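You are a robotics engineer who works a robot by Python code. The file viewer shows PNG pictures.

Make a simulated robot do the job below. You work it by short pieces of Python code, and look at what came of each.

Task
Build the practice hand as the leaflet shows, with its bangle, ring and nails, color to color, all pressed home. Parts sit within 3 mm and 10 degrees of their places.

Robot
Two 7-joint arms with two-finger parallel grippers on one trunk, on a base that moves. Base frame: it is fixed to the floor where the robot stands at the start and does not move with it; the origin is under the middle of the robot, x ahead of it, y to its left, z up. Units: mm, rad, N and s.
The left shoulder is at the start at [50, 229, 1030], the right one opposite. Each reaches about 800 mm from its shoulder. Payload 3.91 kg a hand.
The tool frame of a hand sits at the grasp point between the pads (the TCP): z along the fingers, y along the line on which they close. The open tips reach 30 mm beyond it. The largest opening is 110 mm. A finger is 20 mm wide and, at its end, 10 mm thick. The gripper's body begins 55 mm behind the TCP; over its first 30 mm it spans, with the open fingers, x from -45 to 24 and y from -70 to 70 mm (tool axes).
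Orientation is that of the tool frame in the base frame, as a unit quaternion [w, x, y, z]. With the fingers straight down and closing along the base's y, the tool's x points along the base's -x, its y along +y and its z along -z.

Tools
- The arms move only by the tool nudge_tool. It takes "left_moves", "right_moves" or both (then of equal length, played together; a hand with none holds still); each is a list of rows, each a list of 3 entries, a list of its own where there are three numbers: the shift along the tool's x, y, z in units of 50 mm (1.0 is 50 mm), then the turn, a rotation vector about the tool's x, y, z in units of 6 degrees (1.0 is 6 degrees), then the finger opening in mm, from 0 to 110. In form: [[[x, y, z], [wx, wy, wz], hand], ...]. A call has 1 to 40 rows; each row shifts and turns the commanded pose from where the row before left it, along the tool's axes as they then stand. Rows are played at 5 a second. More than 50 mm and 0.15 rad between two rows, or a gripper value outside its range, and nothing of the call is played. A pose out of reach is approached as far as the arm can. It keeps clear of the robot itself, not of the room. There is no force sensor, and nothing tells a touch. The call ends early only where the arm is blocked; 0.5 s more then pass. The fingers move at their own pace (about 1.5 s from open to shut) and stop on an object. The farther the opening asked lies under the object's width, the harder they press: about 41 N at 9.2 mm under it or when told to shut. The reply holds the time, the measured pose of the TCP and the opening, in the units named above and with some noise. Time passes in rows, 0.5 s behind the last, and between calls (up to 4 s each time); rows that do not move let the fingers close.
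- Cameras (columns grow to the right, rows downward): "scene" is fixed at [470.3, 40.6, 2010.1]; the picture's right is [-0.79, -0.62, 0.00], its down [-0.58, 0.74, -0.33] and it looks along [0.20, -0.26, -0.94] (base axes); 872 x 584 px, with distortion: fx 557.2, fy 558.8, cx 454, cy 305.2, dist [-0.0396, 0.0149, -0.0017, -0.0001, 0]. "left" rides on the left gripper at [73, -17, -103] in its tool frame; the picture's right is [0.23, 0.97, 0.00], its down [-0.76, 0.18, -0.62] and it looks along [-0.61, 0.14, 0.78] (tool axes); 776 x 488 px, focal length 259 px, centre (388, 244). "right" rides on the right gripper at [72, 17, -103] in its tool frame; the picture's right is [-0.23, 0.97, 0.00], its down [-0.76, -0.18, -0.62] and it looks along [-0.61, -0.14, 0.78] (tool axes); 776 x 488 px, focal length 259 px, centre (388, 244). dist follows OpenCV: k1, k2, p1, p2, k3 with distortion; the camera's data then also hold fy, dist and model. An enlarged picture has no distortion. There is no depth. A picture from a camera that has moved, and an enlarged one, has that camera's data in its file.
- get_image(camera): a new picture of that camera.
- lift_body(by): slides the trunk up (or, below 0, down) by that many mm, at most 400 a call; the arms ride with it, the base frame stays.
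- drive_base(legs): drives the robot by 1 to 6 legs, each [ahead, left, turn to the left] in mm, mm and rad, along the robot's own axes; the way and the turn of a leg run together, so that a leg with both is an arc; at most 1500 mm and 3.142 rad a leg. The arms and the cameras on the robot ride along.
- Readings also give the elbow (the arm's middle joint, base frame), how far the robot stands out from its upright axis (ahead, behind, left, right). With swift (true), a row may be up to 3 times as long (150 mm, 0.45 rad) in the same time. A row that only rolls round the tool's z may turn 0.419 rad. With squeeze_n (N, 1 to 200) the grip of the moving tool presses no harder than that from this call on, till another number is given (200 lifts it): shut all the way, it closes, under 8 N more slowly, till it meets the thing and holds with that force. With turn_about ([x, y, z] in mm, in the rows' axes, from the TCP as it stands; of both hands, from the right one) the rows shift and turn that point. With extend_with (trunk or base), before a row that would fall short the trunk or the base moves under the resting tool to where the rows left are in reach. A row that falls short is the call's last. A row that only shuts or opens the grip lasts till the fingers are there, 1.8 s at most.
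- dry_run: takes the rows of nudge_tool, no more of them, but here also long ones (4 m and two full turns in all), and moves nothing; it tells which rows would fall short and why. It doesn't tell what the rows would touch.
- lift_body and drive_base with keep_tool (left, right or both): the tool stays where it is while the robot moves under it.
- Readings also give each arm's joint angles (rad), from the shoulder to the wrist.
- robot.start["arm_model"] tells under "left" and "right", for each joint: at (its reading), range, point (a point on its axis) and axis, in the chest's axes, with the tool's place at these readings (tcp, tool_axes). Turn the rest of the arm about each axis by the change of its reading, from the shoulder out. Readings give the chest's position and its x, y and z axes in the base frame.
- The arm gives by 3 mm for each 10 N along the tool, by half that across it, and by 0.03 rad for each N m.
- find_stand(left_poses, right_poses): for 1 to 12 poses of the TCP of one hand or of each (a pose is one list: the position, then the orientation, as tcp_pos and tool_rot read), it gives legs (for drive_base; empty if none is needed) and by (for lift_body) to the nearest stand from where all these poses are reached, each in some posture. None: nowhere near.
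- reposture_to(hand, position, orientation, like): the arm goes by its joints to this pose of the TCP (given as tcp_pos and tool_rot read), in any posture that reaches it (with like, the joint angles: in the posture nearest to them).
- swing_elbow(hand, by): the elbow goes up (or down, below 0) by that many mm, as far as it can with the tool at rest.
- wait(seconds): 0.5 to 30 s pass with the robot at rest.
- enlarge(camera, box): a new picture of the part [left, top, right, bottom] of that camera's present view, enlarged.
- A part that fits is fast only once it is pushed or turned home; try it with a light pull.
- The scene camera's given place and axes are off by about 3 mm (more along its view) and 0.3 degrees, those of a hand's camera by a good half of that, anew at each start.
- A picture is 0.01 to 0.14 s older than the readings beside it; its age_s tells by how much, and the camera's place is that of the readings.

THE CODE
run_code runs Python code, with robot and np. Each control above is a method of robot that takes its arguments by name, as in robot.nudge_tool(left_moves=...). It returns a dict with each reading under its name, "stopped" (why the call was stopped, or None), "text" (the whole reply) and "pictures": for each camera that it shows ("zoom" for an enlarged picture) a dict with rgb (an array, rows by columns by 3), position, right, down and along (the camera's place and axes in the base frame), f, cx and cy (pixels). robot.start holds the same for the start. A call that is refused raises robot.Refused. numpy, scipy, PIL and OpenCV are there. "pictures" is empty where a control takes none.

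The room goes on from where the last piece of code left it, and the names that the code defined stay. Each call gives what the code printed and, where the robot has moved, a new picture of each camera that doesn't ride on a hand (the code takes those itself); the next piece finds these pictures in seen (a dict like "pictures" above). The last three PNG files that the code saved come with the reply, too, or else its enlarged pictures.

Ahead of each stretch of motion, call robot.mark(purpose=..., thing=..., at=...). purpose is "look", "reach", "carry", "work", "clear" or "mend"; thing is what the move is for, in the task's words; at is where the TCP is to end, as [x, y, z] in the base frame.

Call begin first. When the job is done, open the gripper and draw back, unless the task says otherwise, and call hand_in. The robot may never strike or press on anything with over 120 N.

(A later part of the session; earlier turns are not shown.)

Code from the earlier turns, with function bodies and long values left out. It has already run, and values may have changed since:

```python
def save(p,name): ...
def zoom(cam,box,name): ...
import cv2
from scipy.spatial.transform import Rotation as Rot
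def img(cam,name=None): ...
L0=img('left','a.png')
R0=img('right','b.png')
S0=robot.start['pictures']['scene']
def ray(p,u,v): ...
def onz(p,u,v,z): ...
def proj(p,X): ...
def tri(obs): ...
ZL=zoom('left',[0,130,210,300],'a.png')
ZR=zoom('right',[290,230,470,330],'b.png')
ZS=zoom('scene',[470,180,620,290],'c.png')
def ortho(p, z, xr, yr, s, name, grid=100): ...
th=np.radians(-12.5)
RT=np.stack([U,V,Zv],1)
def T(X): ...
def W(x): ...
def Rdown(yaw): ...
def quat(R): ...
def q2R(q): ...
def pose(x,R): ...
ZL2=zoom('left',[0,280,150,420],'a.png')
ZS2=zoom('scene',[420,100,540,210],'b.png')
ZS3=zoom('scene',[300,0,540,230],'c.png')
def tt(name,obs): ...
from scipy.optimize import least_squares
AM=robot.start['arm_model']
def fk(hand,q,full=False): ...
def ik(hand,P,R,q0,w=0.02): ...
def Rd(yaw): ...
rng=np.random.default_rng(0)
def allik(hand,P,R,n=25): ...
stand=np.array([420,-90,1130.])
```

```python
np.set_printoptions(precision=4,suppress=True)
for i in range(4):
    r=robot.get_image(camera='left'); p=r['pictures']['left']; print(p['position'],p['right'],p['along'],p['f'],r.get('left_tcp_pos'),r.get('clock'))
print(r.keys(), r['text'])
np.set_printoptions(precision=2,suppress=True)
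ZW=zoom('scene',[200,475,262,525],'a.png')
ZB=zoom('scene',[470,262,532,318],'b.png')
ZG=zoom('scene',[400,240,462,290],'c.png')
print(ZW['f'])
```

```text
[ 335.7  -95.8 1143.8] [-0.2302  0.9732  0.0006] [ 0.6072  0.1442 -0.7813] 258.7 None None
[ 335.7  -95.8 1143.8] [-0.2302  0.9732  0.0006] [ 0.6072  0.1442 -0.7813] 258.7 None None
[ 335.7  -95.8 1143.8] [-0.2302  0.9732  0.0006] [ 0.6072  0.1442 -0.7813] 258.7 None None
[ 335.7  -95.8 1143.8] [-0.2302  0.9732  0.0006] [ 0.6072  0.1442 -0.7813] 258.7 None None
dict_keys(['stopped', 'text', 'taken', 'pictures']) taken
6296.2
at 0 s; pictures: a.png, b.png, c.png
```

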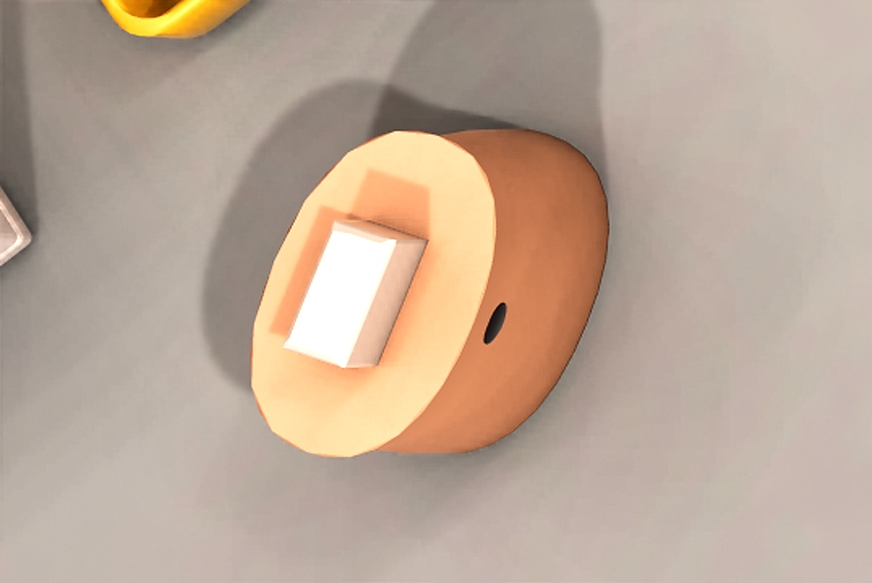

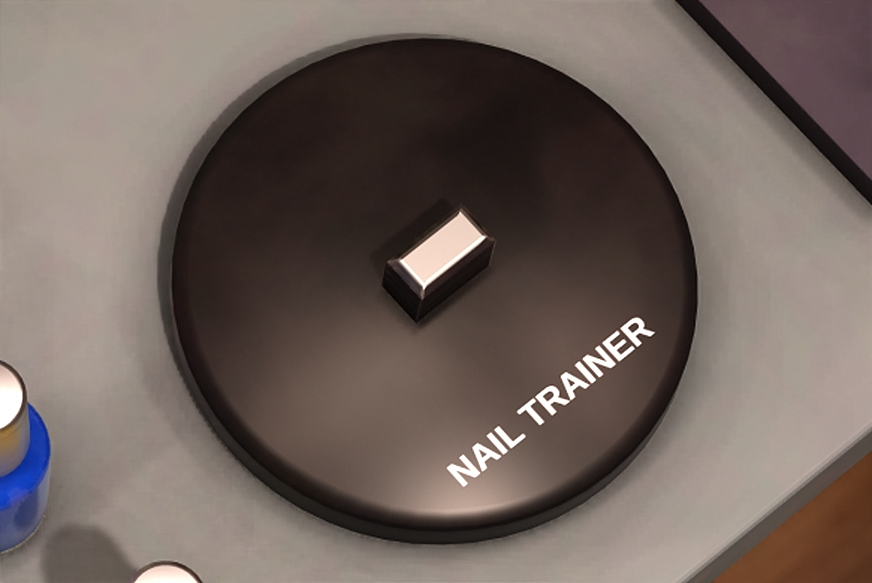

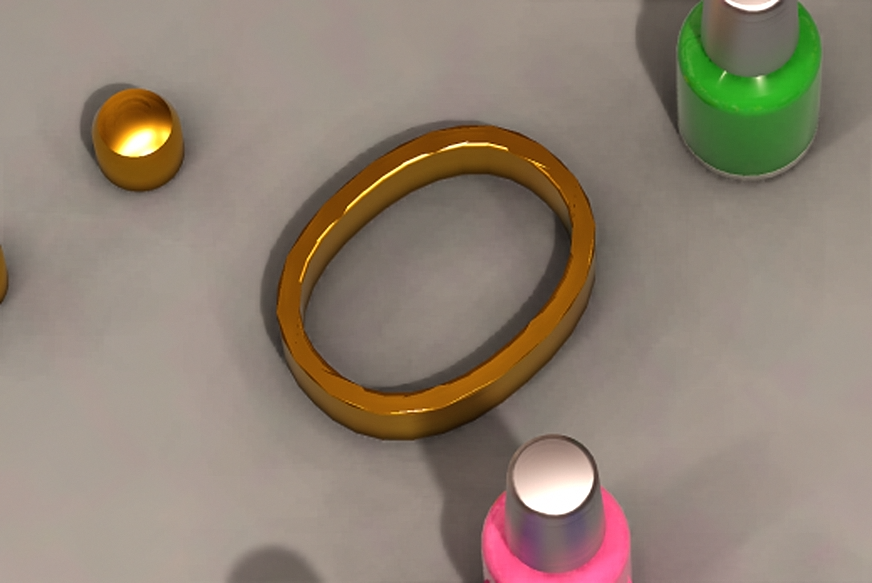

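```python
def Tz(p,u,v,z): return T(onz(p,u,v,z))
for z in (850,860):
    c=[Tz(ZW,*uv,z) for uv in [(336,231),(391,243),(344,360),(289,347)]]; print('wrist peg top',z,np.array(c),np.mean(c,0))
    a=c[0]-c[3];b=c[1]-c[2]; print(np.degrees(np.arctan2(a[1],a[0])),np.degrees(np.arctan2(b[1],b[0])))
def fitell(p,uvs,z):
    pts=np.array([Tz(p,u,v,z)[:2] for u,v in uvs],np.float32); (cx,cy),(a,b),ang=cv2.fitEllipse(pts); return np.array([cx,cy,a,b,ang])
top=[(400,131),(440,136),(470,155),(490,190),(496,235),(488,290),(465,355),(430,410),(385,447),(345,457),(300,451),(268,427),(252,385),(254,320),(280,245),(315,190),(355,150)]
for z in (840,845,850): print('wrist top',z,fitell(ZW,top,z))
bot=[(520,129),(560,137),(590,160),(605,195),(607,245),(597,295),(570,360),(535,412),(495,443),(455,453)]
print('wrist bottom',[Tz(ZW,*uv,797) for uv in bot])
c=[Tz(ZB,*uv,822) for uv in [(398,261),(461,210),(487,238),(422,290)]]; print('base peg',np.array(c),np.mean(c,0))
print('base',fitell(ZB,[(172,285),(200,160),(300,65),(425,38),(560,70),(660,160),(697,290),(660,420),(560,505),(440,530),(300,495),(210,410)],805))
print('bangle',fitell(ZG,[(277,315),(300,235),(370,165),(440,130),(490,125),(545,145),(585,190),(594,240),(570,300),(510,370),(450,405),(400,415),(340,400),(295,365)],807))
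print('bangle inner',fitell(ZG,[(300,310),(315,250),(380,180),(440,148),(485,143),(535,160),(565,195),(572,240),(555,290),(500,352),(445,385),(400,394),(350,382),(315,352)],807))
print('ring',Tz(S0,371,280,802))
```

```text
wrist peg top 850 [[746.43 495.69 850.  ]
 [738.64 489.35 850.  ]
 [727.39 505.81 850.  ]
 [735.27 512.04 850.  ]] [736.93 500.72 850.  ]
-55.68730120465921 -55.6582828394653
wrist peg top 860 [[743.88 492.64 860.  ]
 [736.16 486.35 860.  ]
 [725.01 502.67 860.  ]
 [732.82 508.85 860.  ]] [734.46 497.63 860.  ]
-55.68730120465852 -55.65828283946515
wrist top 840 [735.66 499.19  39.31  55.75  34.43]
wrist top 845 [734.44 497.66  39.14  55.52  34.43]
wrist top 850 [733.22 496.13  38.98  55.28  34.43]
wrist bottom [array([753.71, 476.52, 797.  ]), array([747.87, 471.62, 797.  ]), array([740.97, 469.53, 797.  ]), array([734.07, 470.69, 797.  ]), array([726.5 , 475.07, 797.  ]), array([720.36, 481.11, 797.  ]), array([714.03, 490.88, 797.  ]), array([710.53, 500.51, 797.  ]), array([710.65, 508.9 , 797.  ]), array([713.79, 515.36, 797.  ])]
base peg [[ 738.96 -224.77  822.  ]
 [ 739.22 -243.3   822.  ]
 [ 730.63 -243.36  822.  ]
 [ 730.5  -224.37  822.  ]] [ 734.82 -233.95  822.  ]
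base [ 734.61 -233.15  117.03  117.46   81.45]
bangle [ 887.26 -148.6    53.37   70.69    5.7 ]
bangle inner [ 887.36 -148.93   45.19   61.85    6.13]
ring [944.58 -14.93 802.  ]
at 0 s; pictures: none, as the robot has not moved
```

```python
print(tt('white cap',[(ZL2,20,90),(ZS2,607,290)]))
def Rx(a): return Rot.from_euler('x',a,degrees=True).as_matrix()
def Ry(a): return Rot.from_euler('y',a,degrees=True).as_matrix()
def Rz(a): return Rot.from_euler('z',a,degrees=True).as_matrix()
D0=np.diag([-1.,1,-1])
def D(yaw): return Rz(yaw)@D0
def best(hand,x,R,stand,q0):
    rg=np.array(AM[hand]['range']); P=np.array(x,float)-stand
    def f(q):
        p,r=fk(hand,q); m=np.minimum(q-rg[:,0],rg[:,1]-q)
        return np.r_[(p-P)/100,Rot.from_matrix(r@R.T).as_rotvec(),0.01*np.maximum(0,0.7-m),0.001*(q-q0)]
    s=least_squares(f,np.clip(q0,rg[:,0]+.03,rg[:,1]-.03),bounds=(rg[:,0]+.01,rg[:,1]-.01),max_nfev=80)
    p,r,pts=fk(hand,s.x,True); q=s.x
    return q,round(np.linalg.norm(p-P),1),round(np.min(np.minimum(q-rg[:,0],rg[:,1]-q)),2),pts[3]+stand
for stand in (np.array([390,-100,1150.]),np.array([390,-100,1230.])):
    print('stand',stand)
    q=np.array(AM['right']['at'])
    for nm,x,R in [('bangle',(887,-149,829),D(-84)),('asm low',(734,-233,845),D(-90)),('palm',(1014,-346,885),D(-82)),('asm',(734,-233,960),D(-90)),('tray',(815,-345,865),D(-90)),('tray',(700,-345,860),D(-90)),('tray',(700,-495,860),D(-90)),('top',(734,-233,1080),D(-90)),('top hover',(734,-200,1120),D(-90)),('ring',(944,-15,826),Rz(32)@Ry(-20)@D(180)),('ring',(944,-15,826),Rz(32)@Ry(-20)@D(0))]:
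        o=best('right',x,R,stand,q); print(' R',nm,*o)
        if nm!='ring': q=o[0]
    q=np.array(AM['left']['at'])
    for nm,x,R in [('wrist',(734,497,850),D(-56)),('asm',(734,-233,865),D(-90)),('obs',(663,-60,1000),Rx(-90)@D0),('obs',(663,-60,1000),Rx(-65)@D0),('ring',(944,-15,829),D(-90))]:
        o=best('left',x,R,stand,q); print(' L',nm,*o); q=o[0]
```

```text
white cap [ 966.08 -463.28  859.06] [2.49, 2.49]
[ 966.08 -463.28  859.06]
stand [ 390. -100. 1150.]
 R bangle [-1.14  2.56  0.67  1.94 -1.56  0.31 -0.42] 90.3 0.01 [ 687.64 -490.19 1245.94]
 R asm low [-1.14  2.56  0.65  2.2  -1.68  0.67 -0.07] 13.7 0.01 [ 687.6  -490.38 1245.73]
 R palm [-1.14  2.56  0.59  1.43 -1.07  0.56 -1.19] 37.7 0.01 [ 687.38 -491.25 1244.81]
 R asm [-0.95  2.56  0.89  2.21 -1.3   1.05 -0.19] 0.0 0.01 [ 664.72 -487.48 1294.56]
 R tray [-1.1   2.44  0.6   1.9  -1.38  0.86 -0.62] 0.0 0.06 [ 664.31 -520.89 1246.83]
 R tray [-1.    2.28  0.47  2.32 -1.74  0.86 -0.25] 0.0 0.16 [ 625.36 -557.82 1248.96]
 R tray [-0.4   1.87 -0.14  2.15 -1.64  0.95 -0.93] 0.0 0.36 [ 493.11 -625.84 1224.67]
 R top [-0.72  2.49  1.05  2.13 -0.97  1.31 -0.35] 0.0 0.07 [ 617.7  -502.16 1336.96]
 R top hover [-0.81  2.56  1.28  2.02 -0.94  1.46 -0.27] 0.0 0.01 [ 638.74 -484.51 1331.2 ]
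 R ring [-1.14  2.56  0.76  1.96 -2.02  0.16  1.11] 194.7 0.01 [ 687.85 -489.01 1247.36]
 R ring [-1.14  2.56  0.76  1.96 -2.06  0.16 -1.99] 194.7 0.01 [ 687.85 -489.02 1247.35]
 L wrist [ 1.29  1.57 -1.65  1.45  1.62 -1.22 -1.11] 0.0 0.79 [ 457.56  439.08 1143.27]
 L asm [ 1.45 -0.15 -1.76  1.49  1.47 -1.39  0.09] 0.0 0.25 [ 740.82   62.56 1110.09]
 L obs [ 0.18  0.95 -0.67  2.36  2.17 -0.59  0.3 ] 0.0 0.15 [489.68 373.15 964.45]
 L obs [ 0.5   0.95 -0.73  2.49  1.56 -0.85  1.11] 0.0 0.03 [544.42 372.72 988.14]
 L ring [ 1.38  0.27 -1.69  1.11  1.48 -1.34 -0.71] 0.0 0.67 [ 738.17  192.38 1090.15]
stand [ 390. -100. 1230.]
 R bangle [ 1.1   0.24 -1.53  1.2  -1.98  1.35 -0.68] 0.0 0.64 [ 713.45 -383.23 1092.9 ]
 R asm low [ 1.13  0.7  -1.74  1.99 -2.08  1.31 -0.18] 0.0 0.52 [ 665.26 -512.95 1120.77]
 R palm [ 1.31  0.32 -1.57  0.6  -1.64  1.32 -1.43] 0.0 0.56 [ 730.04 -408.31 1151.89]
 R asm [ 1.58  0.72 -1.87  2.17 -1.74  1.32 -0.1 ] 0.0 0.34 [ 685.14 -519.8  1226.24]
 R tray [ 1.36  0.89 -1.87  1.78 -1.82  1.16 -0.61] 0.0 0.7 [ 643.85 -558.13 1180.42]
 R tray [ 1.22  1.1  -1.87  2.18 -2.08  1.19 -0.36] 0.0 0.33 [ 586.87 -596.23 1170.56]
 R tray [ 1.24  1.47 -1.86  2.02 -1.91  1.04 -0.92] 0.0 0.49 [ 486.1  -635.44 1207.98]
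 R top [ 2.01  0.72 -1.9   2.2  -1.32  1.36 -0.17] 0.0 0.31 [ 664.79 -519.98 1327.51]
 R top hover [ 2.14  0.6  -1.9   2.13 -1.16  1.35 -0.16] 0.0 0.38 [ 668.49 -487.69 1368.28]
 R ring [ 1.13 -0.1  -1.63  0.83 -2.07  0.96  0.51] 0.0 0.3 [ 717.02 -277.37 1099.21]
 R ring [ 1.24 -0.12 -1.87  0.83 -1.85  0.86 -2.58] 0.0 0.28 [ 726.74 -272.32 1124.72]
 L wrist [ 1.06  1.45 -1.65  1.31  1.67 -1.   -1.15] 0.0 0.92 [ 488.11  434.57 1201.47]
 L asm [ 1.2  -0.16 -1.75  1.37  1.23 -1.39  0.02] 0.0 0.25 [ 720.69   61.29 1115.4 ]
 L obs [-0.03  0.8  -0.61  2.17  2.14 -0.75  0.06] 0.0 0.34 [ 450.68  342.89 1004.97]
 L obs [ 0.17  0.84 -0.65  2.36  1.47 -0.88  0.83] 0.0 0.15 [ 491.69  351.82 1019.81]
 L ring [ 1.11  0.19 -1.43  0.91  1.18 -1.34 -0.83] 0.0 0.59 [ 717.36  167.29 1095.43]
at 0 s; pictures: none, as the robot has not moved
```

```python
ZT=zoom('scene',[480,185,625,282],'t.png')
ZRG=zoom('scene',[340,225,440,300],'t.png')
tgt=W((390,-100,0))
robot.mark(purpose='reach',thing='wrist of the practice hand',at=[float(a) for a in W((734,497,850))])
r=robot.lift_body(by=200); print(r['text'])
r=robot.drive_base(legs=[[float(tgt[0]),float(tgt[1]),0.0]]) if False else None
print(tgt)
```

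```text
clock: 3.0
left_tcp_pos: [408.3, -79.4, 1239.5]
left_tool_rot: [0.0, 0.0, 1.0, 0.001]
left_opening: 110.1
left_joint angles: [1.777, -0.08, -1.154, 1.279, 1.665, -2.011, 1.426]
left_elbow: [348.3, 186.2, 1301.5]
right_tcp_pos: [280.6, -404.2, 1314.4]
right_tool_rot: [0.0, 0.0, 1.0, 0.001]
right_opening: 109.9
right_joint angles: [0.255, 2.002, 0.379, 1.852, -0.927, 2.011, -2.684]
right_elbow: [33.0, -508.2, 1366.8]
trunk travel left (down, up): [-450.0, 53.0]
robot x, y, heading: [-1.1, -2.3, 0.002]
stands out: [454.0, 295.0, 295.0, 578.0]
chest position: [0.9, -0.0, 1230.7]
chest axes: [[1.0, 0.0, -0.0001], [0.0, 1.0, 0.0001], [0.0001, -0.0001, 1.0]]
[ 359.11 -182.04    0.  ]
at 3 s; pictures: scene, t.png
```

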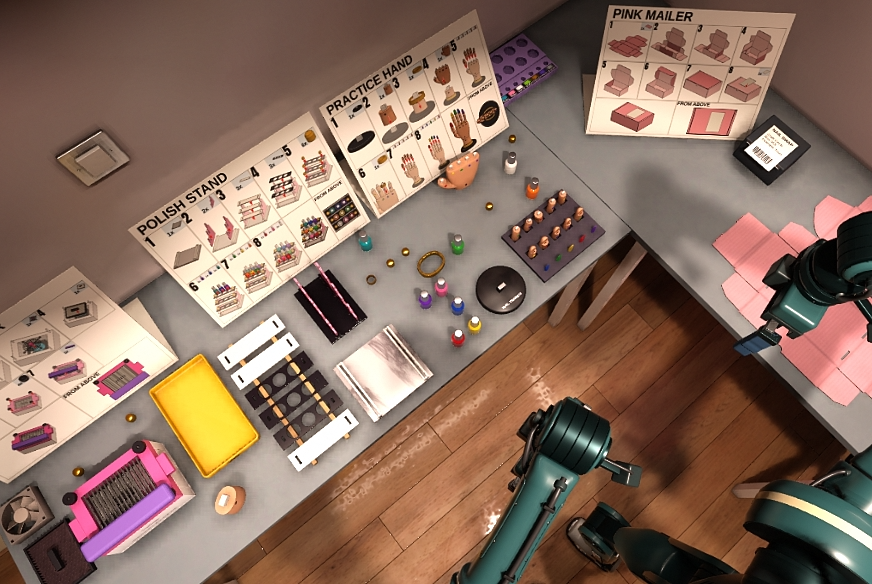

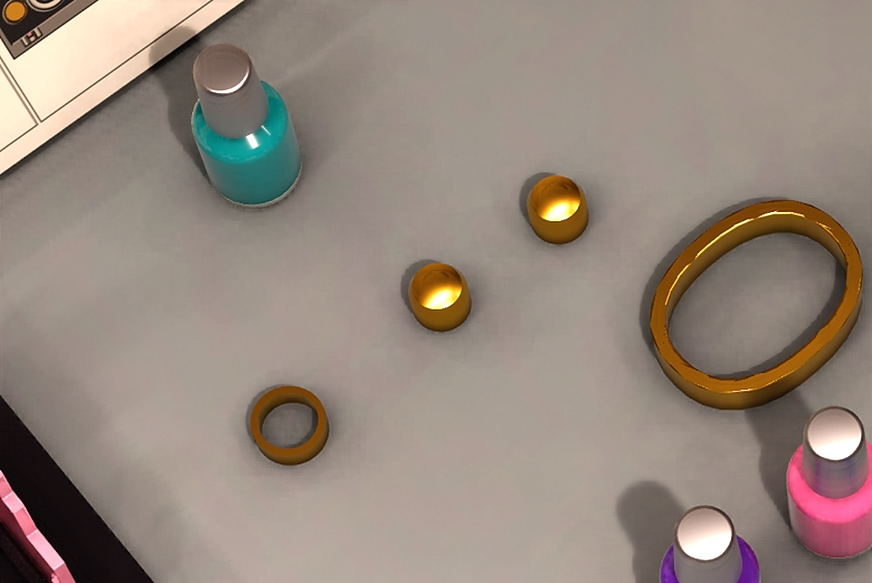

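```python
L1=img('left'); R1=img('right')
a=Rz(6.25)@tgt*1.002
r=robot.drive_base(legs=[[float(a[0]),float(a[1]),float(th)]]); print(r['text']); ST=r
L2=img('left','a.png'); R2=img('right','b.png')
print(T(r['chest position']))
for p in (L1,L2,R1,R2): print(p['position'],T(p['position']))
```

```text
clock: 5.8
left_tcp_pos: [726.5, -354.1, 1240.1]
left_tool_rot: [0.0, 0.111, 0.994, 0.0]
left_opening: 110.1
left_joint angles: [1.778, -0.082, -1.152, 1.278, 1.665, -2.011, 1.426]
left_elbow: [726.9, -82.4, 1302.0]
right_tcp_pos: [529.3, -642.0, 1315.3]
right_tool_rot: [-0.001, 0.112, 0.994, 0.0]
right_opening: 109.9
right_joint angles: [0.253, 2.004, 0.379, 1.85, -0.927, 2.011, -2.684]
right_elbow: [263.9, -687.7, 1369.2]
trunk travel left (down, up): [-450.0, 53.0]
robot x, y, heading: [345.6, -184.6, -0.226]
stands out: [454.0, 295.0, 295.0, 578.0]
chest position: [346.0, -185.7, 1229.6]
chest axes: [[0.9748, -0.2232, -0.0003], [0.2232, 0.9748, 0.0002], [0.0002, -0.0003, 1.0]]
[ 377.99 -106.41 1229.6 ]
[ 337.1  -96.  1343.6] [ 349.89  -20.76 1343.6 ]
[ 652.3 -354.6 1343.8] [ 713.59 -205.01 1343.8 ]
[ 207.5 -387.1 1416.7] [ 286.37 -333.01 1416.7 ]
[ 460.5 -609.8 1418.3] [ 581.57 -495.67 1418.3 ]
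at 6 s; pictures: scene, a.png, b.png
```

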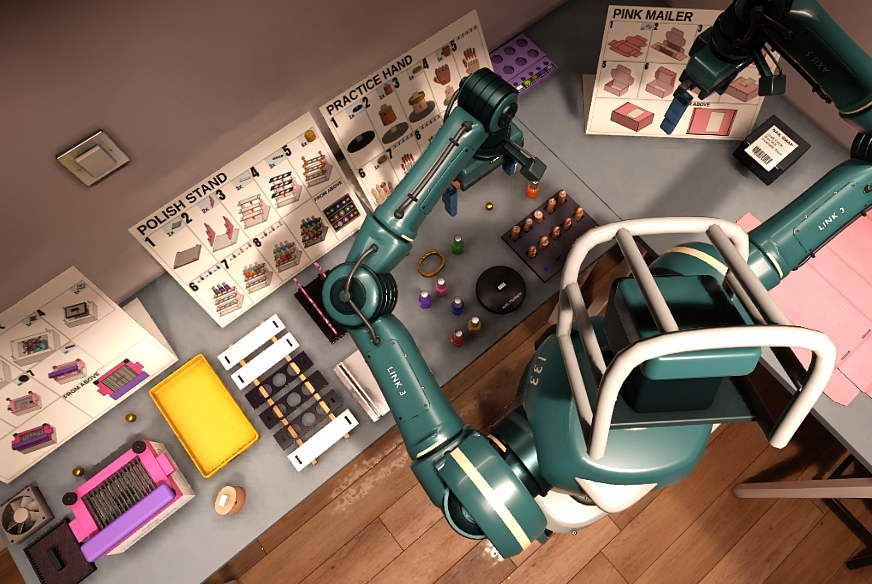

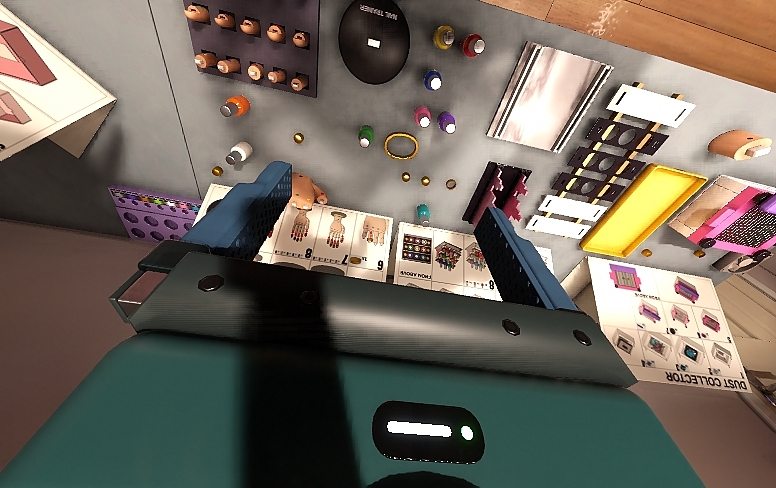

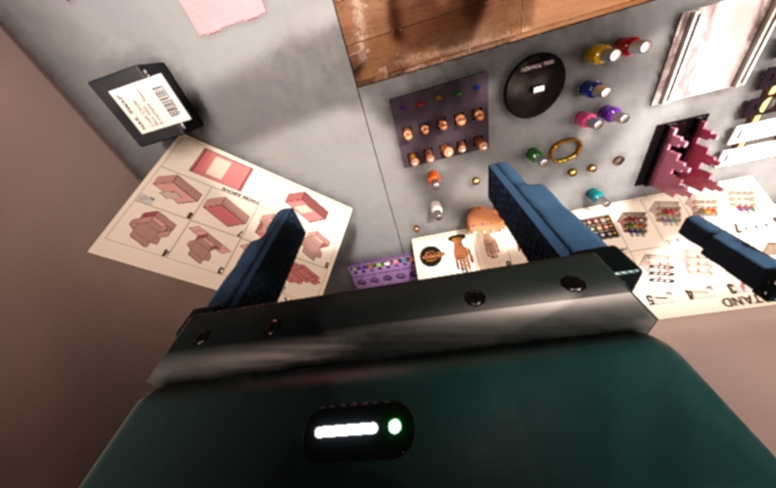

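```python
A1=zoom('left',[180,0,420,110],'a.png')
A2=zoom('left',[350,100,480,225],'b.png')
A3=zoom('left',[690,110,776,180],'c.png')
```

```text
at 6 s; pictures: a.png, b.png, c.png
```

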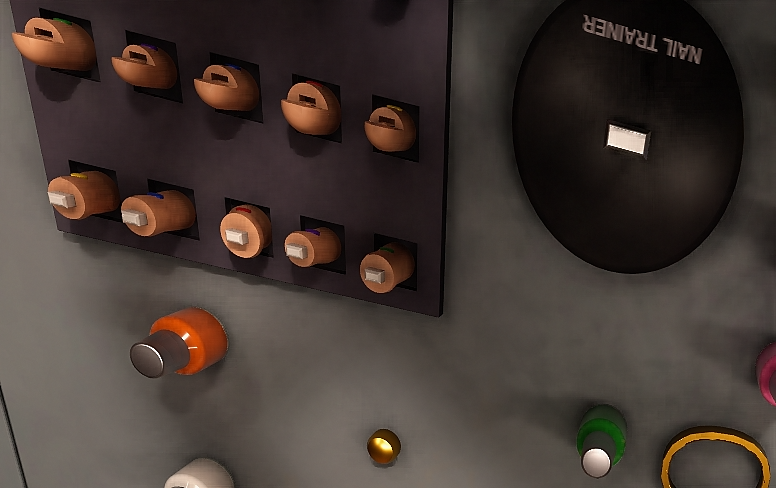

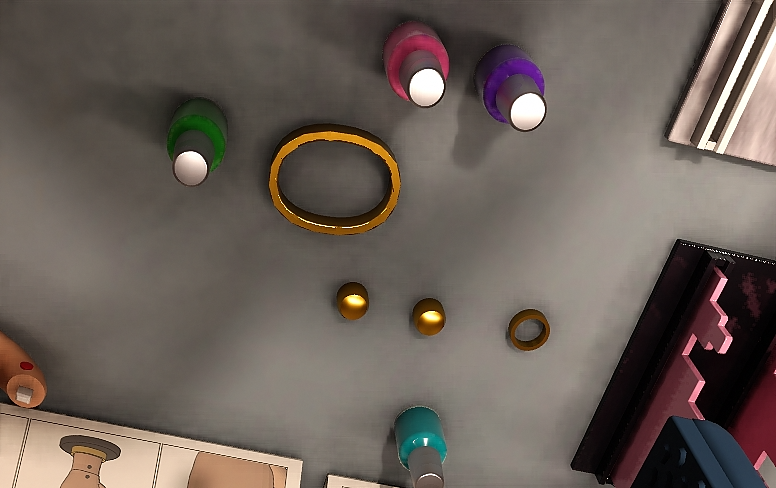

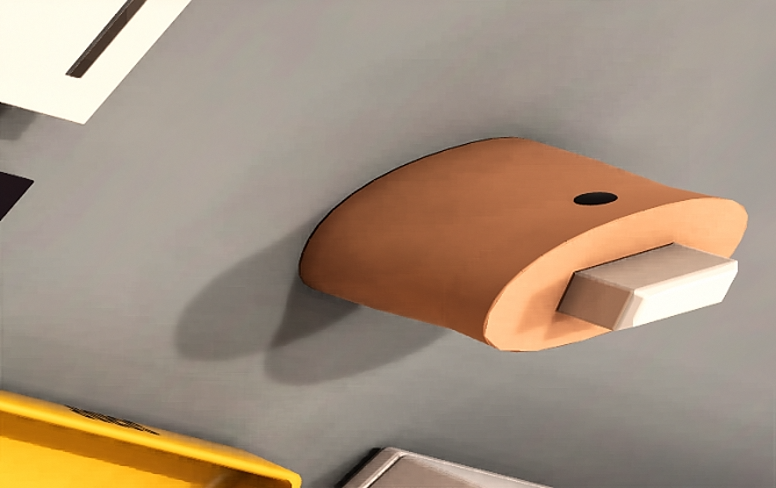

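```python
B1=zoom('right',[385,50,575,175],'a.png')
B2=zoom('right',[510,110,640,210],'b.png')
A4=zoom('left',[190,20,320,100],'c.png')
```

```text
at 6 s; pictures: a.png, b.png, c.png
```

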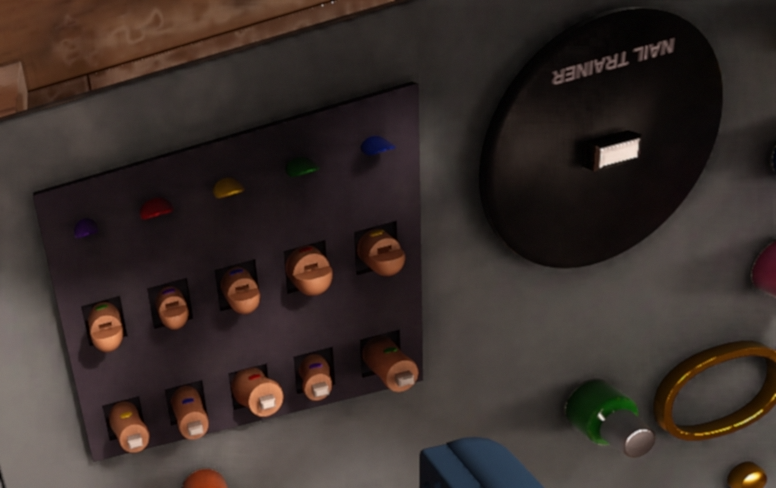

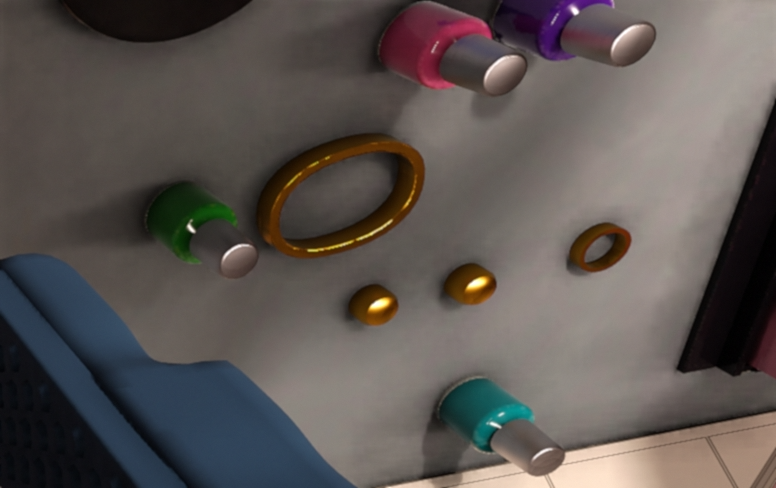

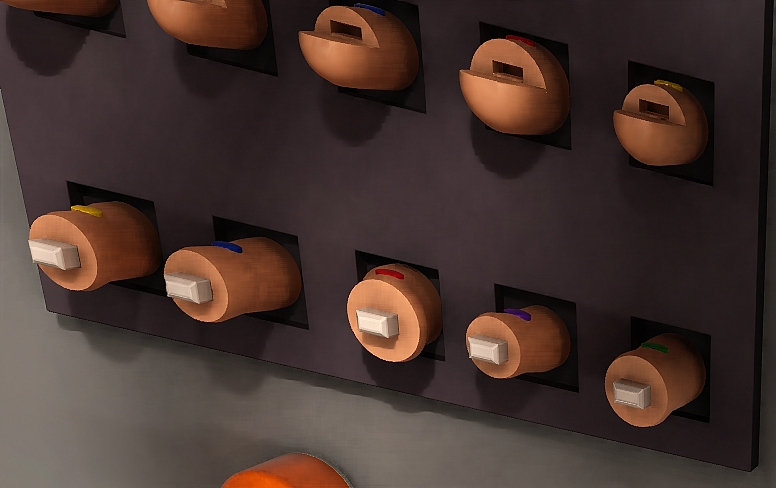

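```python
for p in (ZS,ZS2,ZS3,ZW,ZB,ZG,ZT,ZRG,S0): p['cam']='scene'
for p in (ZL,ZL2,A1,A2,A3,A4,L0,L1,L2): p['cam']='left'
for p in (ZR,B1,B2,R0,R1,R2): p['cam']='right'
def zoom(cam,box,name=None):
    r=robot.enlarge(camera=cam,box=[float(b) for b in box]); p=r['pictures']['zoom']; p['cam']=cam
    if name: save(p,name)
    return p
def img(cam,name=None):
    r=robot.get_image(camera=cam); p=r['pictures'][cam]; p['cam']=cam
    if name: save(p,name)
    return p
OBS={
'basepeg':[(ZB,442,250),(A1,626.5,139.5),(B1,619,152)],
'sg':[(ZS,284,254),(ZL,206,394),(A4,629,394),(B1,406,380)],
'sp':[(ZS,352,213),(ZL,133,351),(A4,483,349),(B1,320,391)],
'sr':[(ZS,401,176),(ZL,65,331),(A4,374,322),(B1,268,403)],
'sb':[(ZS,476,106),(A4,181,287),(B1,196,430)],
'sy':[(ZS,531,66),(A4,44,252),(B1,135,443)],
'trayNL':[(ZL,282,167),(ZR,464,192),(ZS,429,538),(B1,418,88)],
'trayFL':[(ZL,334,374),(ZS,201,298),(A4,752,471),(B1,424,382)],
'trayNR':[(ZR,71,200),(ZS,758,272),(B1,34,194)],
'trayFR':[(ZS,523,46),(A4,47,309),(B1,91,459)],
'pink':[(ZG,553,476),(A2,427,87),(B2,504,75)],
'green':[(A2,190,167),(B2,238,260)],
'teal':[(ZRG,222,68),(B2,547,461)],
'purplecap':[(ZRG,705,532),(A2,527,111),(B2,633,44)],
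'ring':[(ZRG,289,420),(A2,529.5,331),(B2,603,249)],
'bangle':[(ZG,436,269),(A2,335,183),(B2,348,199)],
'wristpeg':[(ZW,340,295),(A3,682,300)],
'wristdot':[(ZW,495,323),(A3,595,199)],
'pdp':[(ZL2,223,190),(ZS2,421,321)],'pdb':[(ZL2,275.5,201),(ZS2,380,347)],'pdg':[(ZL2,326.5,213.5),(ZS2,337.5,370)],'pdy':[(ZL2,376,227),(ZS2,293,390)],
'pdr':[(ZL2,470,182),(ZS2,254,456),(A2,27,366)],
'ppr':[(ZS2,233,426),(A2,23,397)],
'ppp':[(ZL2,194,231),(ZS2,407,284)],'ppb':[(ZL2,248,243),(ZS2,365,306)],'ppg':[(ZL2,300,254),(ZS2,322,329)],
}
CAL={c:np.zeros(6) for c in ('scene','left','right')}
def corr(p,c=None,dv=None):
    c=CAL[p['cam']] if c is None else c
    Rc=np.stack([p['right'],p['down'],p['along']],1); u_,_,vt=np.linalg.svd(Rc); Rc=u_@vt
    pos=np.array(p['position'])+Rc@c[:3]; Rc=Rc@Rot.from_rotvec(c[3:]).as_matrix()
    if dv is not None: pos=pos+dv[:3]; Rc=Rot.from_rotvec(dv[3:]).as_matrix()@Rc
    q=dict(p); q.update(position=pos,right=Rc[:,0],down=Rc[:,1],along=Rc[:,2]); return q
def vid(p): return (p['cam'],)+tuple(np.round(p['position'],1))
def bundle(OBS,pix=1.5,verbose=True):
    names=list(OBS); views=sorted({vid(p) for o in OBS.values() for p,_,_ in o if p['cam']!='scene'}); cams=list(CAL)
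    X0=np.array([tri(OBS[n])[0] for n in names])
    def un(x): return {c:x[6*i:6*i+6]*np.array([1,1,1,.001,.001,.001]) for i,c in enumerate(cams)},{v:x[18+6*i:24+6*i]*np.array([1,1,1,.001,.001,.001]) for i,v in enumerate(views)},x[18+6*len(views):].reshape(-1,3)
    def f(x):
        C,Dv,X=un(x); res=[]; cache={}
        for n,Xi in zip(names,X):
            for p,u,v in OBS[n]:
                if id(p) not in cache: cache[id(p)]=corr(p,C[p['cam']],Dv.get(vid(p)))
                res+=list((proj(cache[id(p)],Xi)[0]-(u,v))/pix)
        res+=list(x[:6]/np.array([3,3,5,5,5,5]))+list(x[6:12]/np.array([1.7]*3+[3]*3))+list(x[12:18]/np.array([1.7]*3+[3]*3))
        res+=list(x[18:18+6*len(views)]/np.tile([.6,.6,.6,1,1,1],len(views)))
        return np.array(res)
    s=least_squares(f,np.r_[np.zeros(18+6*len(views)),X0.ravel()],loss='soft_l1',max_nfev=30)
    C,Dv,X=un(s.x); CAL.update(C); r=f(s.x); k=0; P={}
    for n,Xi in zip(names,X):
        m=2*len(OBS[n]); P[n]=T(Xi)
        if verbose: print(n,T(Xi),np.round(np.abs(r[k:k+m]).max()*pix,1))
        k+=m
    for c in cams: print(c,C[c][:3],C[c][3:]*1000)
    return P,Dv
PT,DV=bundle(OBS)
```

```text
basepeg [ 726.48 -224.61  830.63] 0.8
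sg [ 806.95 -337.04  856.38] 0.2
sp [ 807.8  -380.05  841.62] 0.7
sr [ 808.15 -409.24  840.39] 0.8
sb [ 808.94 -452.54  853.17] 0.2
sy [ 809.39 -487.46  850.09] 1.0
trayNL [ 677.97 -316.38  807.99] 1.9
trayFL [ 828.34 -313.34  809.63] 2.4
trayNR [ 679.02 -516.22  810.15] 0.7
trayFR [ 832.66 -515.72  804.71] 1.6
pink [ 811.86 -117.66  866.45] 0.6
green [ 868.81 -213.33  866.31] 0.2
teal [1013.26  -50.69  867.09] 0.1
purplecap [811.24 -70.88 867.53] 0.7
ring [936.71  -8.01 806.15] 1.1
bangle [ 877.63 -139.34  813.46] 0.9
wristpeg [723.19 502.64 869.08] 2.4
wristdot [708.56 492.91 840.6 ] 0.7
pdp [ 992.49 -372.35  875.94] 1.2
pdb [ 993.58 -349.79  875.98] 0.5
pdg [ 996.3  -327.56  876.18] 0.3
pdy [1000.8  -305.69  876.31] 0.3
pdr [1001.93 -283.65  842.02] 0.7
ppr [1014.52 -282.18  853.71] 0.5
ppp [1002.01 -371.82  894.31] 0.1
ppb [1005.21 -350.18  894.04] 0.4
ppg [1008.19 -328.36  893.72] 0.1
scene [-2.2  -0.84 -4.36] [-7.95  1.02 -5.8 ]
left [-0.8  -0.71  0.68] [-4.24 -0.02  0.47]
right [-0.02 -0.25 -0.89] [ 0.38  0.06 -0.7 ]
at 6 s; pictures: none, as the robot has not moved
```

```python
from scipy.spatial.transform import Slerp
EST={}; OPEN={'left':110.,'right':110.}; LAST={}
def rd(r,h): return T(r[h+'_tcp_pos']), RT.T@q2R(r[h+'_tool_rot'])
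for h in ('left','right'): EST[h]=list(rd(ST,h))
def plan(h,wps,win=2.0):
    # wps: (pos,R or None,opening or None,mm per row)
    p,R=EST[h]; o=OPEN[h]; ts=[0.];P=[p];Q=[R];O=[]
    for w in wps:
        p2=np.array(w[0],float); R2=R if w[1] is None else w[1]; o=o if w[2] is None else w[2]; v=w[3]
        ang=np.linalg.norm(Rot.from_matrix(R2@R.T).as_rotvec())
        d=max(np.linalg.norm(p2-p)/v,ang/0.135,w[4] if len(w)>4 else 0,1e-3)
        ts.append(ts[-1]+d);P.append(p2);Q.append(R2);O.append(o);p,R=p2,R2
    ts=np.array(ts);P=np.array(P); sl=Slerp(ts,Rot.from_matrix(np.array(Q)))
    n=int(np.ceil(ts[-1]+win-1e-6)); k=(ts[-1]+win)/n; out=[]
    for i in range(1,n+1):
        tt_=np.clip(np.linspace(i*k-win,i*k,15),0,ts[-1])
        pos=np.array([np.interp(tt_,ts,P[:,j]).mean() for j in range(3)])
        seg=min(max(np.searchsorted(ts,tt_.mean())-1,0),len(O)-1)
        out.append((pos,sl(tt_).mean().as_matrix(),O[seg]))
    out[-1]=(P[-1],Q[-1],O[-1])
    return out
def torows(h,path):
    p,R=EST[h]; rows=[]
    for p2,R2,o in path:
        rows.append([[float(a) for a in R.T@(p2-p)/50],[float(a) for a in Rot.from_matrix(R.T@R2).as_rotvec(degrees=True)/6],float(o)]); p,R=p2,R2
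    return rows
def build(left=None,right=None,win=2.0,delay=None):
    paths={h:plan(h,w,win) for h,w in (('left',left),('right',right)) if w}
    for h,d in (delay or {}).items(): paths[h]=[(EST[h][0],EST[h][1],OPEN[h])]*d+paths[h]
    n=max(len(p) for p in paths.values())
    for h in paths: paths[h]=paths[h]+[paths[h][-1]]*(n-len(paths[h]))
    return paths,{h+'_moves':torows(h,p) for h,p in paths.items()}
def dry(left=None,right=None,**k):
    paths,a=build(left,right,**k); r=robot.dry_run(**a); print(len(list(a.values())[0]),'rows:',r['text'])
def report(r,hs):
    for h in hs:
        p,R=rd(r,h); e=p-EST[h][0]; w=Rot.from_matrix(R@EST[h][1].T).as_rotvec()*1000
        print(f"{h} t={r['clock']} tcp {p} off {e} rot(mrad) {np.round(w,0)} open {r[h+'_opening']} q {np.array(r[h+'_joint angles'])} chest z {r['chest position'][2]}")
    if r['stopped']: print('STOPPED',r['stopped'],r['text'])
def go(left=None,right=None,win=2.0,delay=None,sync=0.0,**kw):
    paths,a=build(left,right,win,delay)
    r=robot.nudge_tool(**a,**kw); LAST['r']=r
    for h,p in paths.items(): EST[h]=[p[-1][0].copy(),p[-1][1].copy()]; OPEN[h]=p[-1][2]
    report(r,paths)
    if sync:
        for h in paths: resync(h,sync)
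    return r
def resync(h,k=1.0,kr=0.0):
    p,R=rd(LAST['r'],h); EST[h][0]=EST[h][0]+k*(p-EST[h][0])
    EST[h][1]=Rot.from_rotvec(kr*Rot.from_matrix(R@EST[h][1].T).as_rotvec()).as_matrix()@EST[h][1]
def grip(h,o,**kw):
    r=robot.nudge_tool(**{h+'_moves':[[[0,0,0],[0,0,0],float(o)]]},**kw); OPEN[h]=o; LAST['r']=r; report(r,[h]); return r
def mark(pur,thing,x): robot.mark(purpose=pur,thing=thing,at=[float(a) for a in W(x)])
def Tz(p,u,v,z): return T(onz(corr(p),u,v,z))
def pj(p,x): return proj(corr(p),np.atleast_2d(np.array(x,float))@RT.T)
def look(cam,x,size,name=None):
    # enlarge around table point x, size = mm across
    p=img(cam); c=pj(p,x)[0]; d=(W(x)-p['position'])@p['along']; w=size/d*p['f']; H,Wd=p['rgb'].shape[:2]; hh=w*H/Wd
    w=min(w,Wd);hh=min(hh,H); l=np.clip(c[0]-w/2,0,Wd-w); t=np.clip(c[1]-hh/2,0,H-hh)
    return zoom(cam,[l,t,l+w,t+hh],name)
for z in (850,855,860): print(z,fitell(ZW,top,z))
WP=np.array([723.5,502.6,925])
wl=[(WP+(0,-60,50),D(-55.7),64,45),(WP,None,64,25)]
dry(left=wl)
```

```text
850 [723.83 503.96  39.01  55.47  34.46]
855 [722.66 502.41  38.84  55.24  34.46]
860 [721.49 500.87  38.67  55.    34.46]
21 rows: every row is in reach
at 6 s; pictures: scene
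```

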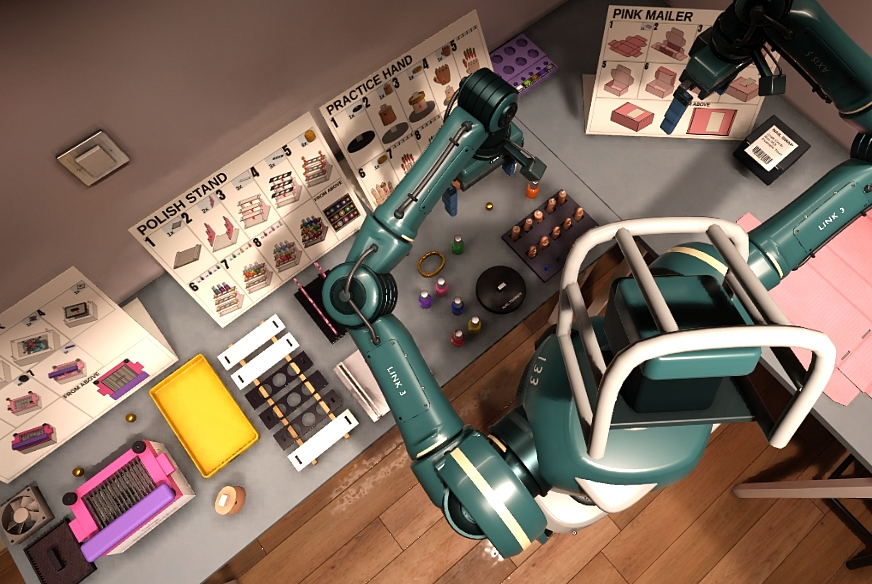

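```python
mark('reach','wrist',(723.5,502.6,855))
r=go(left=wl)
C1=look('left',(723.5,502.6,850),170,'a.png'); img('left','b.png')
```

```text
left t=10.4 tcp [724.66 502.76 927.7 ] off [1.16 0.16 2.7 ] rot(mrad) [-2.  1. -3.] open 64.4 q [ 1.24  1.57 -1.62  1.39  1.64 -1.2  -1.16] chest z 1229.6
at 10 s; pictures: scene, a.png, b.png
```

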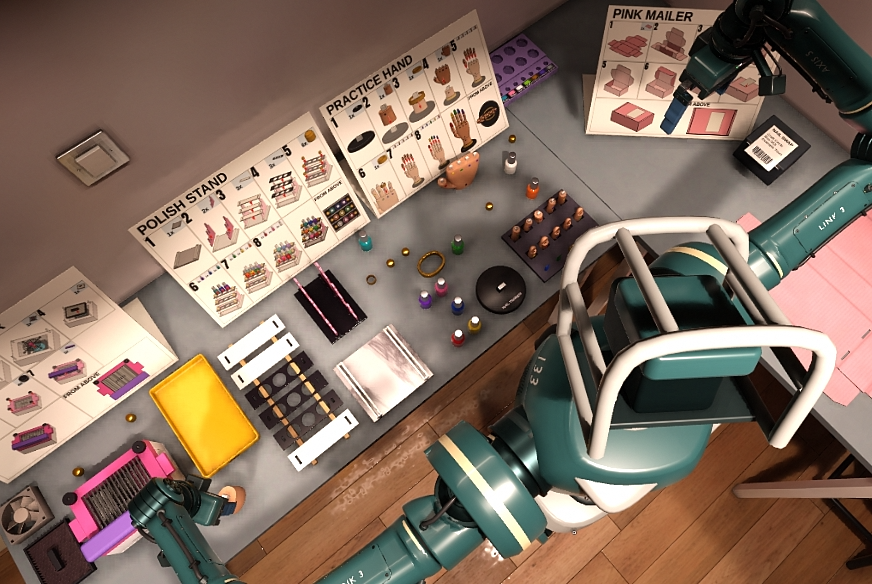

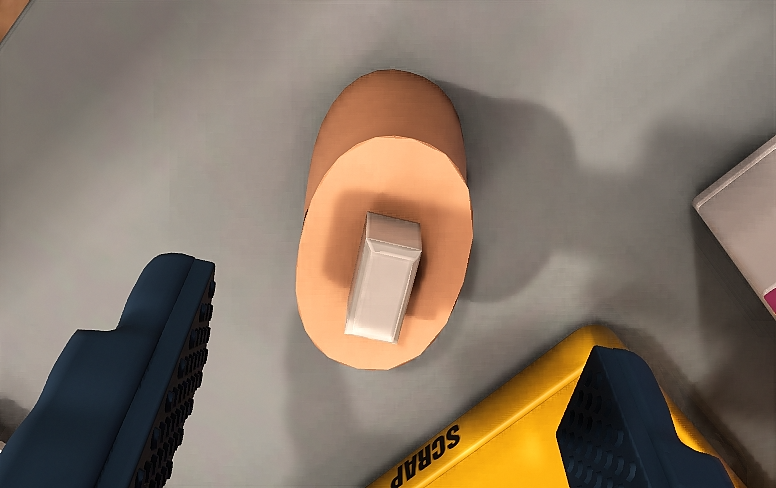

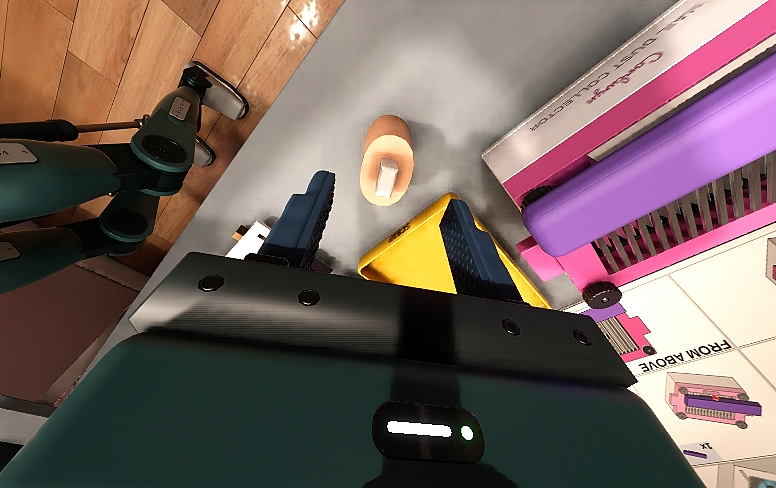

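```python
def camR(p):
    Rc=np.stack([p['right'],p['down'],p['along']],1); u_,_,vt=np.linalg.svd(Rc); return u_@vt
MS={'left':[],'right':[]}
def addmount(h,p,r):
    R=q2R(r[h+'_tool_rot']); MS[h].append((R.T@(p['position']-np.array(r[h+'_tcp_pos'])),R.T@camR(p)))
addmount('left',L0,robot.start);addmount('left',L2,ST);addmount('left',C1,r)
addmount('right',R0,robot.start);addmount('right',R2,ST)
np.set_printoptions(precision=4)
for h in MS:
    for a,b in MS[h]: print(h,a,b[:,0],b[:,2])
np.set_printoptions(precision=2)
OBS['wristpeg'].append((C1,381,296))
PT,DV=bundle(OBS,verbose=False); print(PT['wristpeg'])
z=PT['wristpeg'][2]
c=np.array([Tz(C1,*uv,z) for uv in [(371,252),(411,260),(392,341),(349,333)]]);print(c,c.mean(0))
e=[(385,136),(420,141),(450,160),(468,195),(472,235),(462,285),(440,330),(415,358),(385,369),(340,364),(313,342),(298,305),(297,260),(306,210),(325,170),(350,146)]
for z in (850,853,856): print(z,fitell(C1,e,z))
print(Tz(C1,392,70,800))
```

```text
left [  72.1  -17.2 -103.9] [ 0.2302  0.9731 -0.0007] [-0.6072  0.1442  0.7813]
left [  72.2619  -16.8554 -103.7   ] [ 0.2262  0.9741 -0.0021] [-0.6067  0.1426  0.782 ]
left [  72.2478  -17.2253 -102.0529] [ 0.2292  0.9734 -0.0013] [-0.6067  0.1438  0.7818]
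right [  74.5      18.6052 -102.563 ] [-0.2289  0.9735  0.0017] [-0.6056 -0.1437  0.7827]
right [  74.4448   16.0597 -102.8559] [-0.2292  0.9734 -0.001 ] [-0.6082 -0.1424  0.7809]
scene [-1.52 -0.09 -1.77] [-5.66  1.45 -5.54]
left [-2.31  0.06  0.45] [-3.41 -0.63  0.38]
right [-1.07  0.32 -1.09] [-0.73 -0.29 -0.8 ]
[723.68 498.5  870.86]
[[715.46 503.33 870.86]
 [721.95 507.96 870.86]
 [732.52 493.22 870.86]
 [725.11 487.92 870.86]] [723.76 498.11 870.86]
850 [725.1  496.97  38.3   56.18  35.47]
853 [724.15 497.88  37.66  55.24  35.47]
856 [723.21 498.78  37.02  54.3   35.47]
[705.83 517.97 800.  ]
at 10 s; pictures: none, as the robot has not moved
```

```python
resync('left',0.6,0.5)
r=go(left=[((723.8,498.2,895),D(-54.7),56,25),((723.8,498.2,853),None,56,20)])
r=grip('left',25)
C2=look('left',(723.8,498.2,853),150,'a.png')
```

```text
left t=12.0 tcp [725.08 500.4  852.3 ] off [ 1.28  2.2  -0.7 ] rot(mrad) [ 1. -3. -6.] open 56.2 q [ 1.1   1.46 -1.69  1.28  1.7  -0.99 -1.17] chest z 1229.6
left t=12.7 tcp [725.06 500.5  852.1 ] off [ 1.26  2.3  -0.9 ] rot(mrad) [0. 0. 1.] open 37.0 q [ 1.1   1.46 -1.69  1.28  1.7  -0.99 -1.16] chest z 1229.6
at 13 s; pictures: scene, a.png
```

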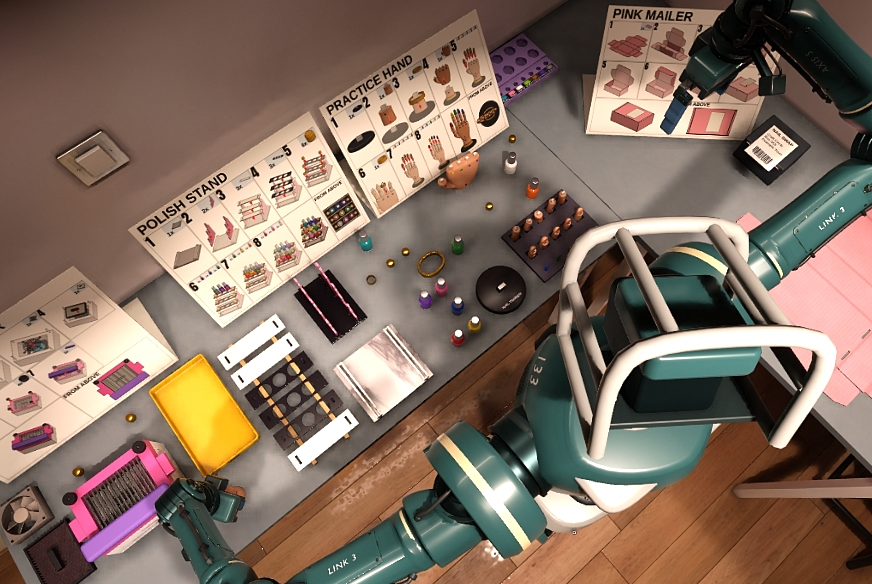

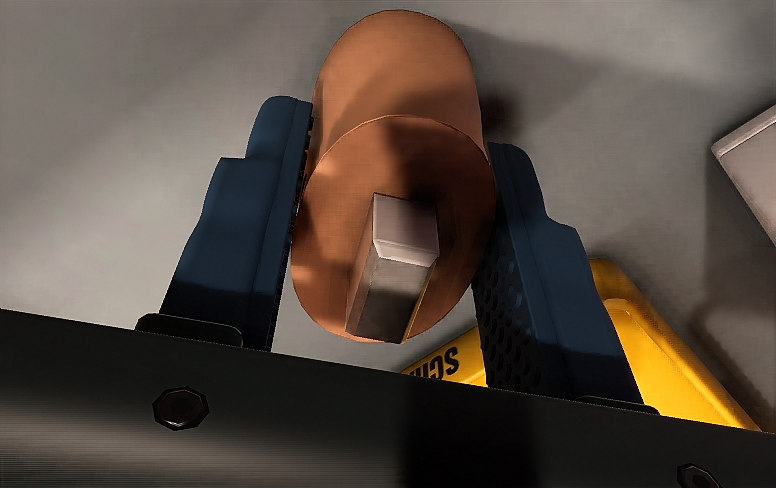

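```python
resync('left',0.7,0)
mark('carry','wrist onto the base',(726.5,-224.6,868))
p0=EST['left'][0]
r=go(left=[(p0+(0,0,35),None,None,22),((724,430,965),None,None,40),((726.5,-226,1020),D(-90),None,46)])
C3=look('left',(726.5,-224.6,825),200,'a.png')
C4=look('left',EST['left'][0]+(0,0,-10),110,'b.png')
```

```text
left t=17.4 tcp [ 724.87 -226.79 1021.8 ] off [-1.63 -0.79  1.8 ] rot(mrad) [-2.  4.  3.] open 37.0 q [ 1.49 -0.09 -1.55  1.58  1.5  -1.6   0.1 ] chest z 1227.9
at 17 s; pictures: scene, a.png, b.png
```

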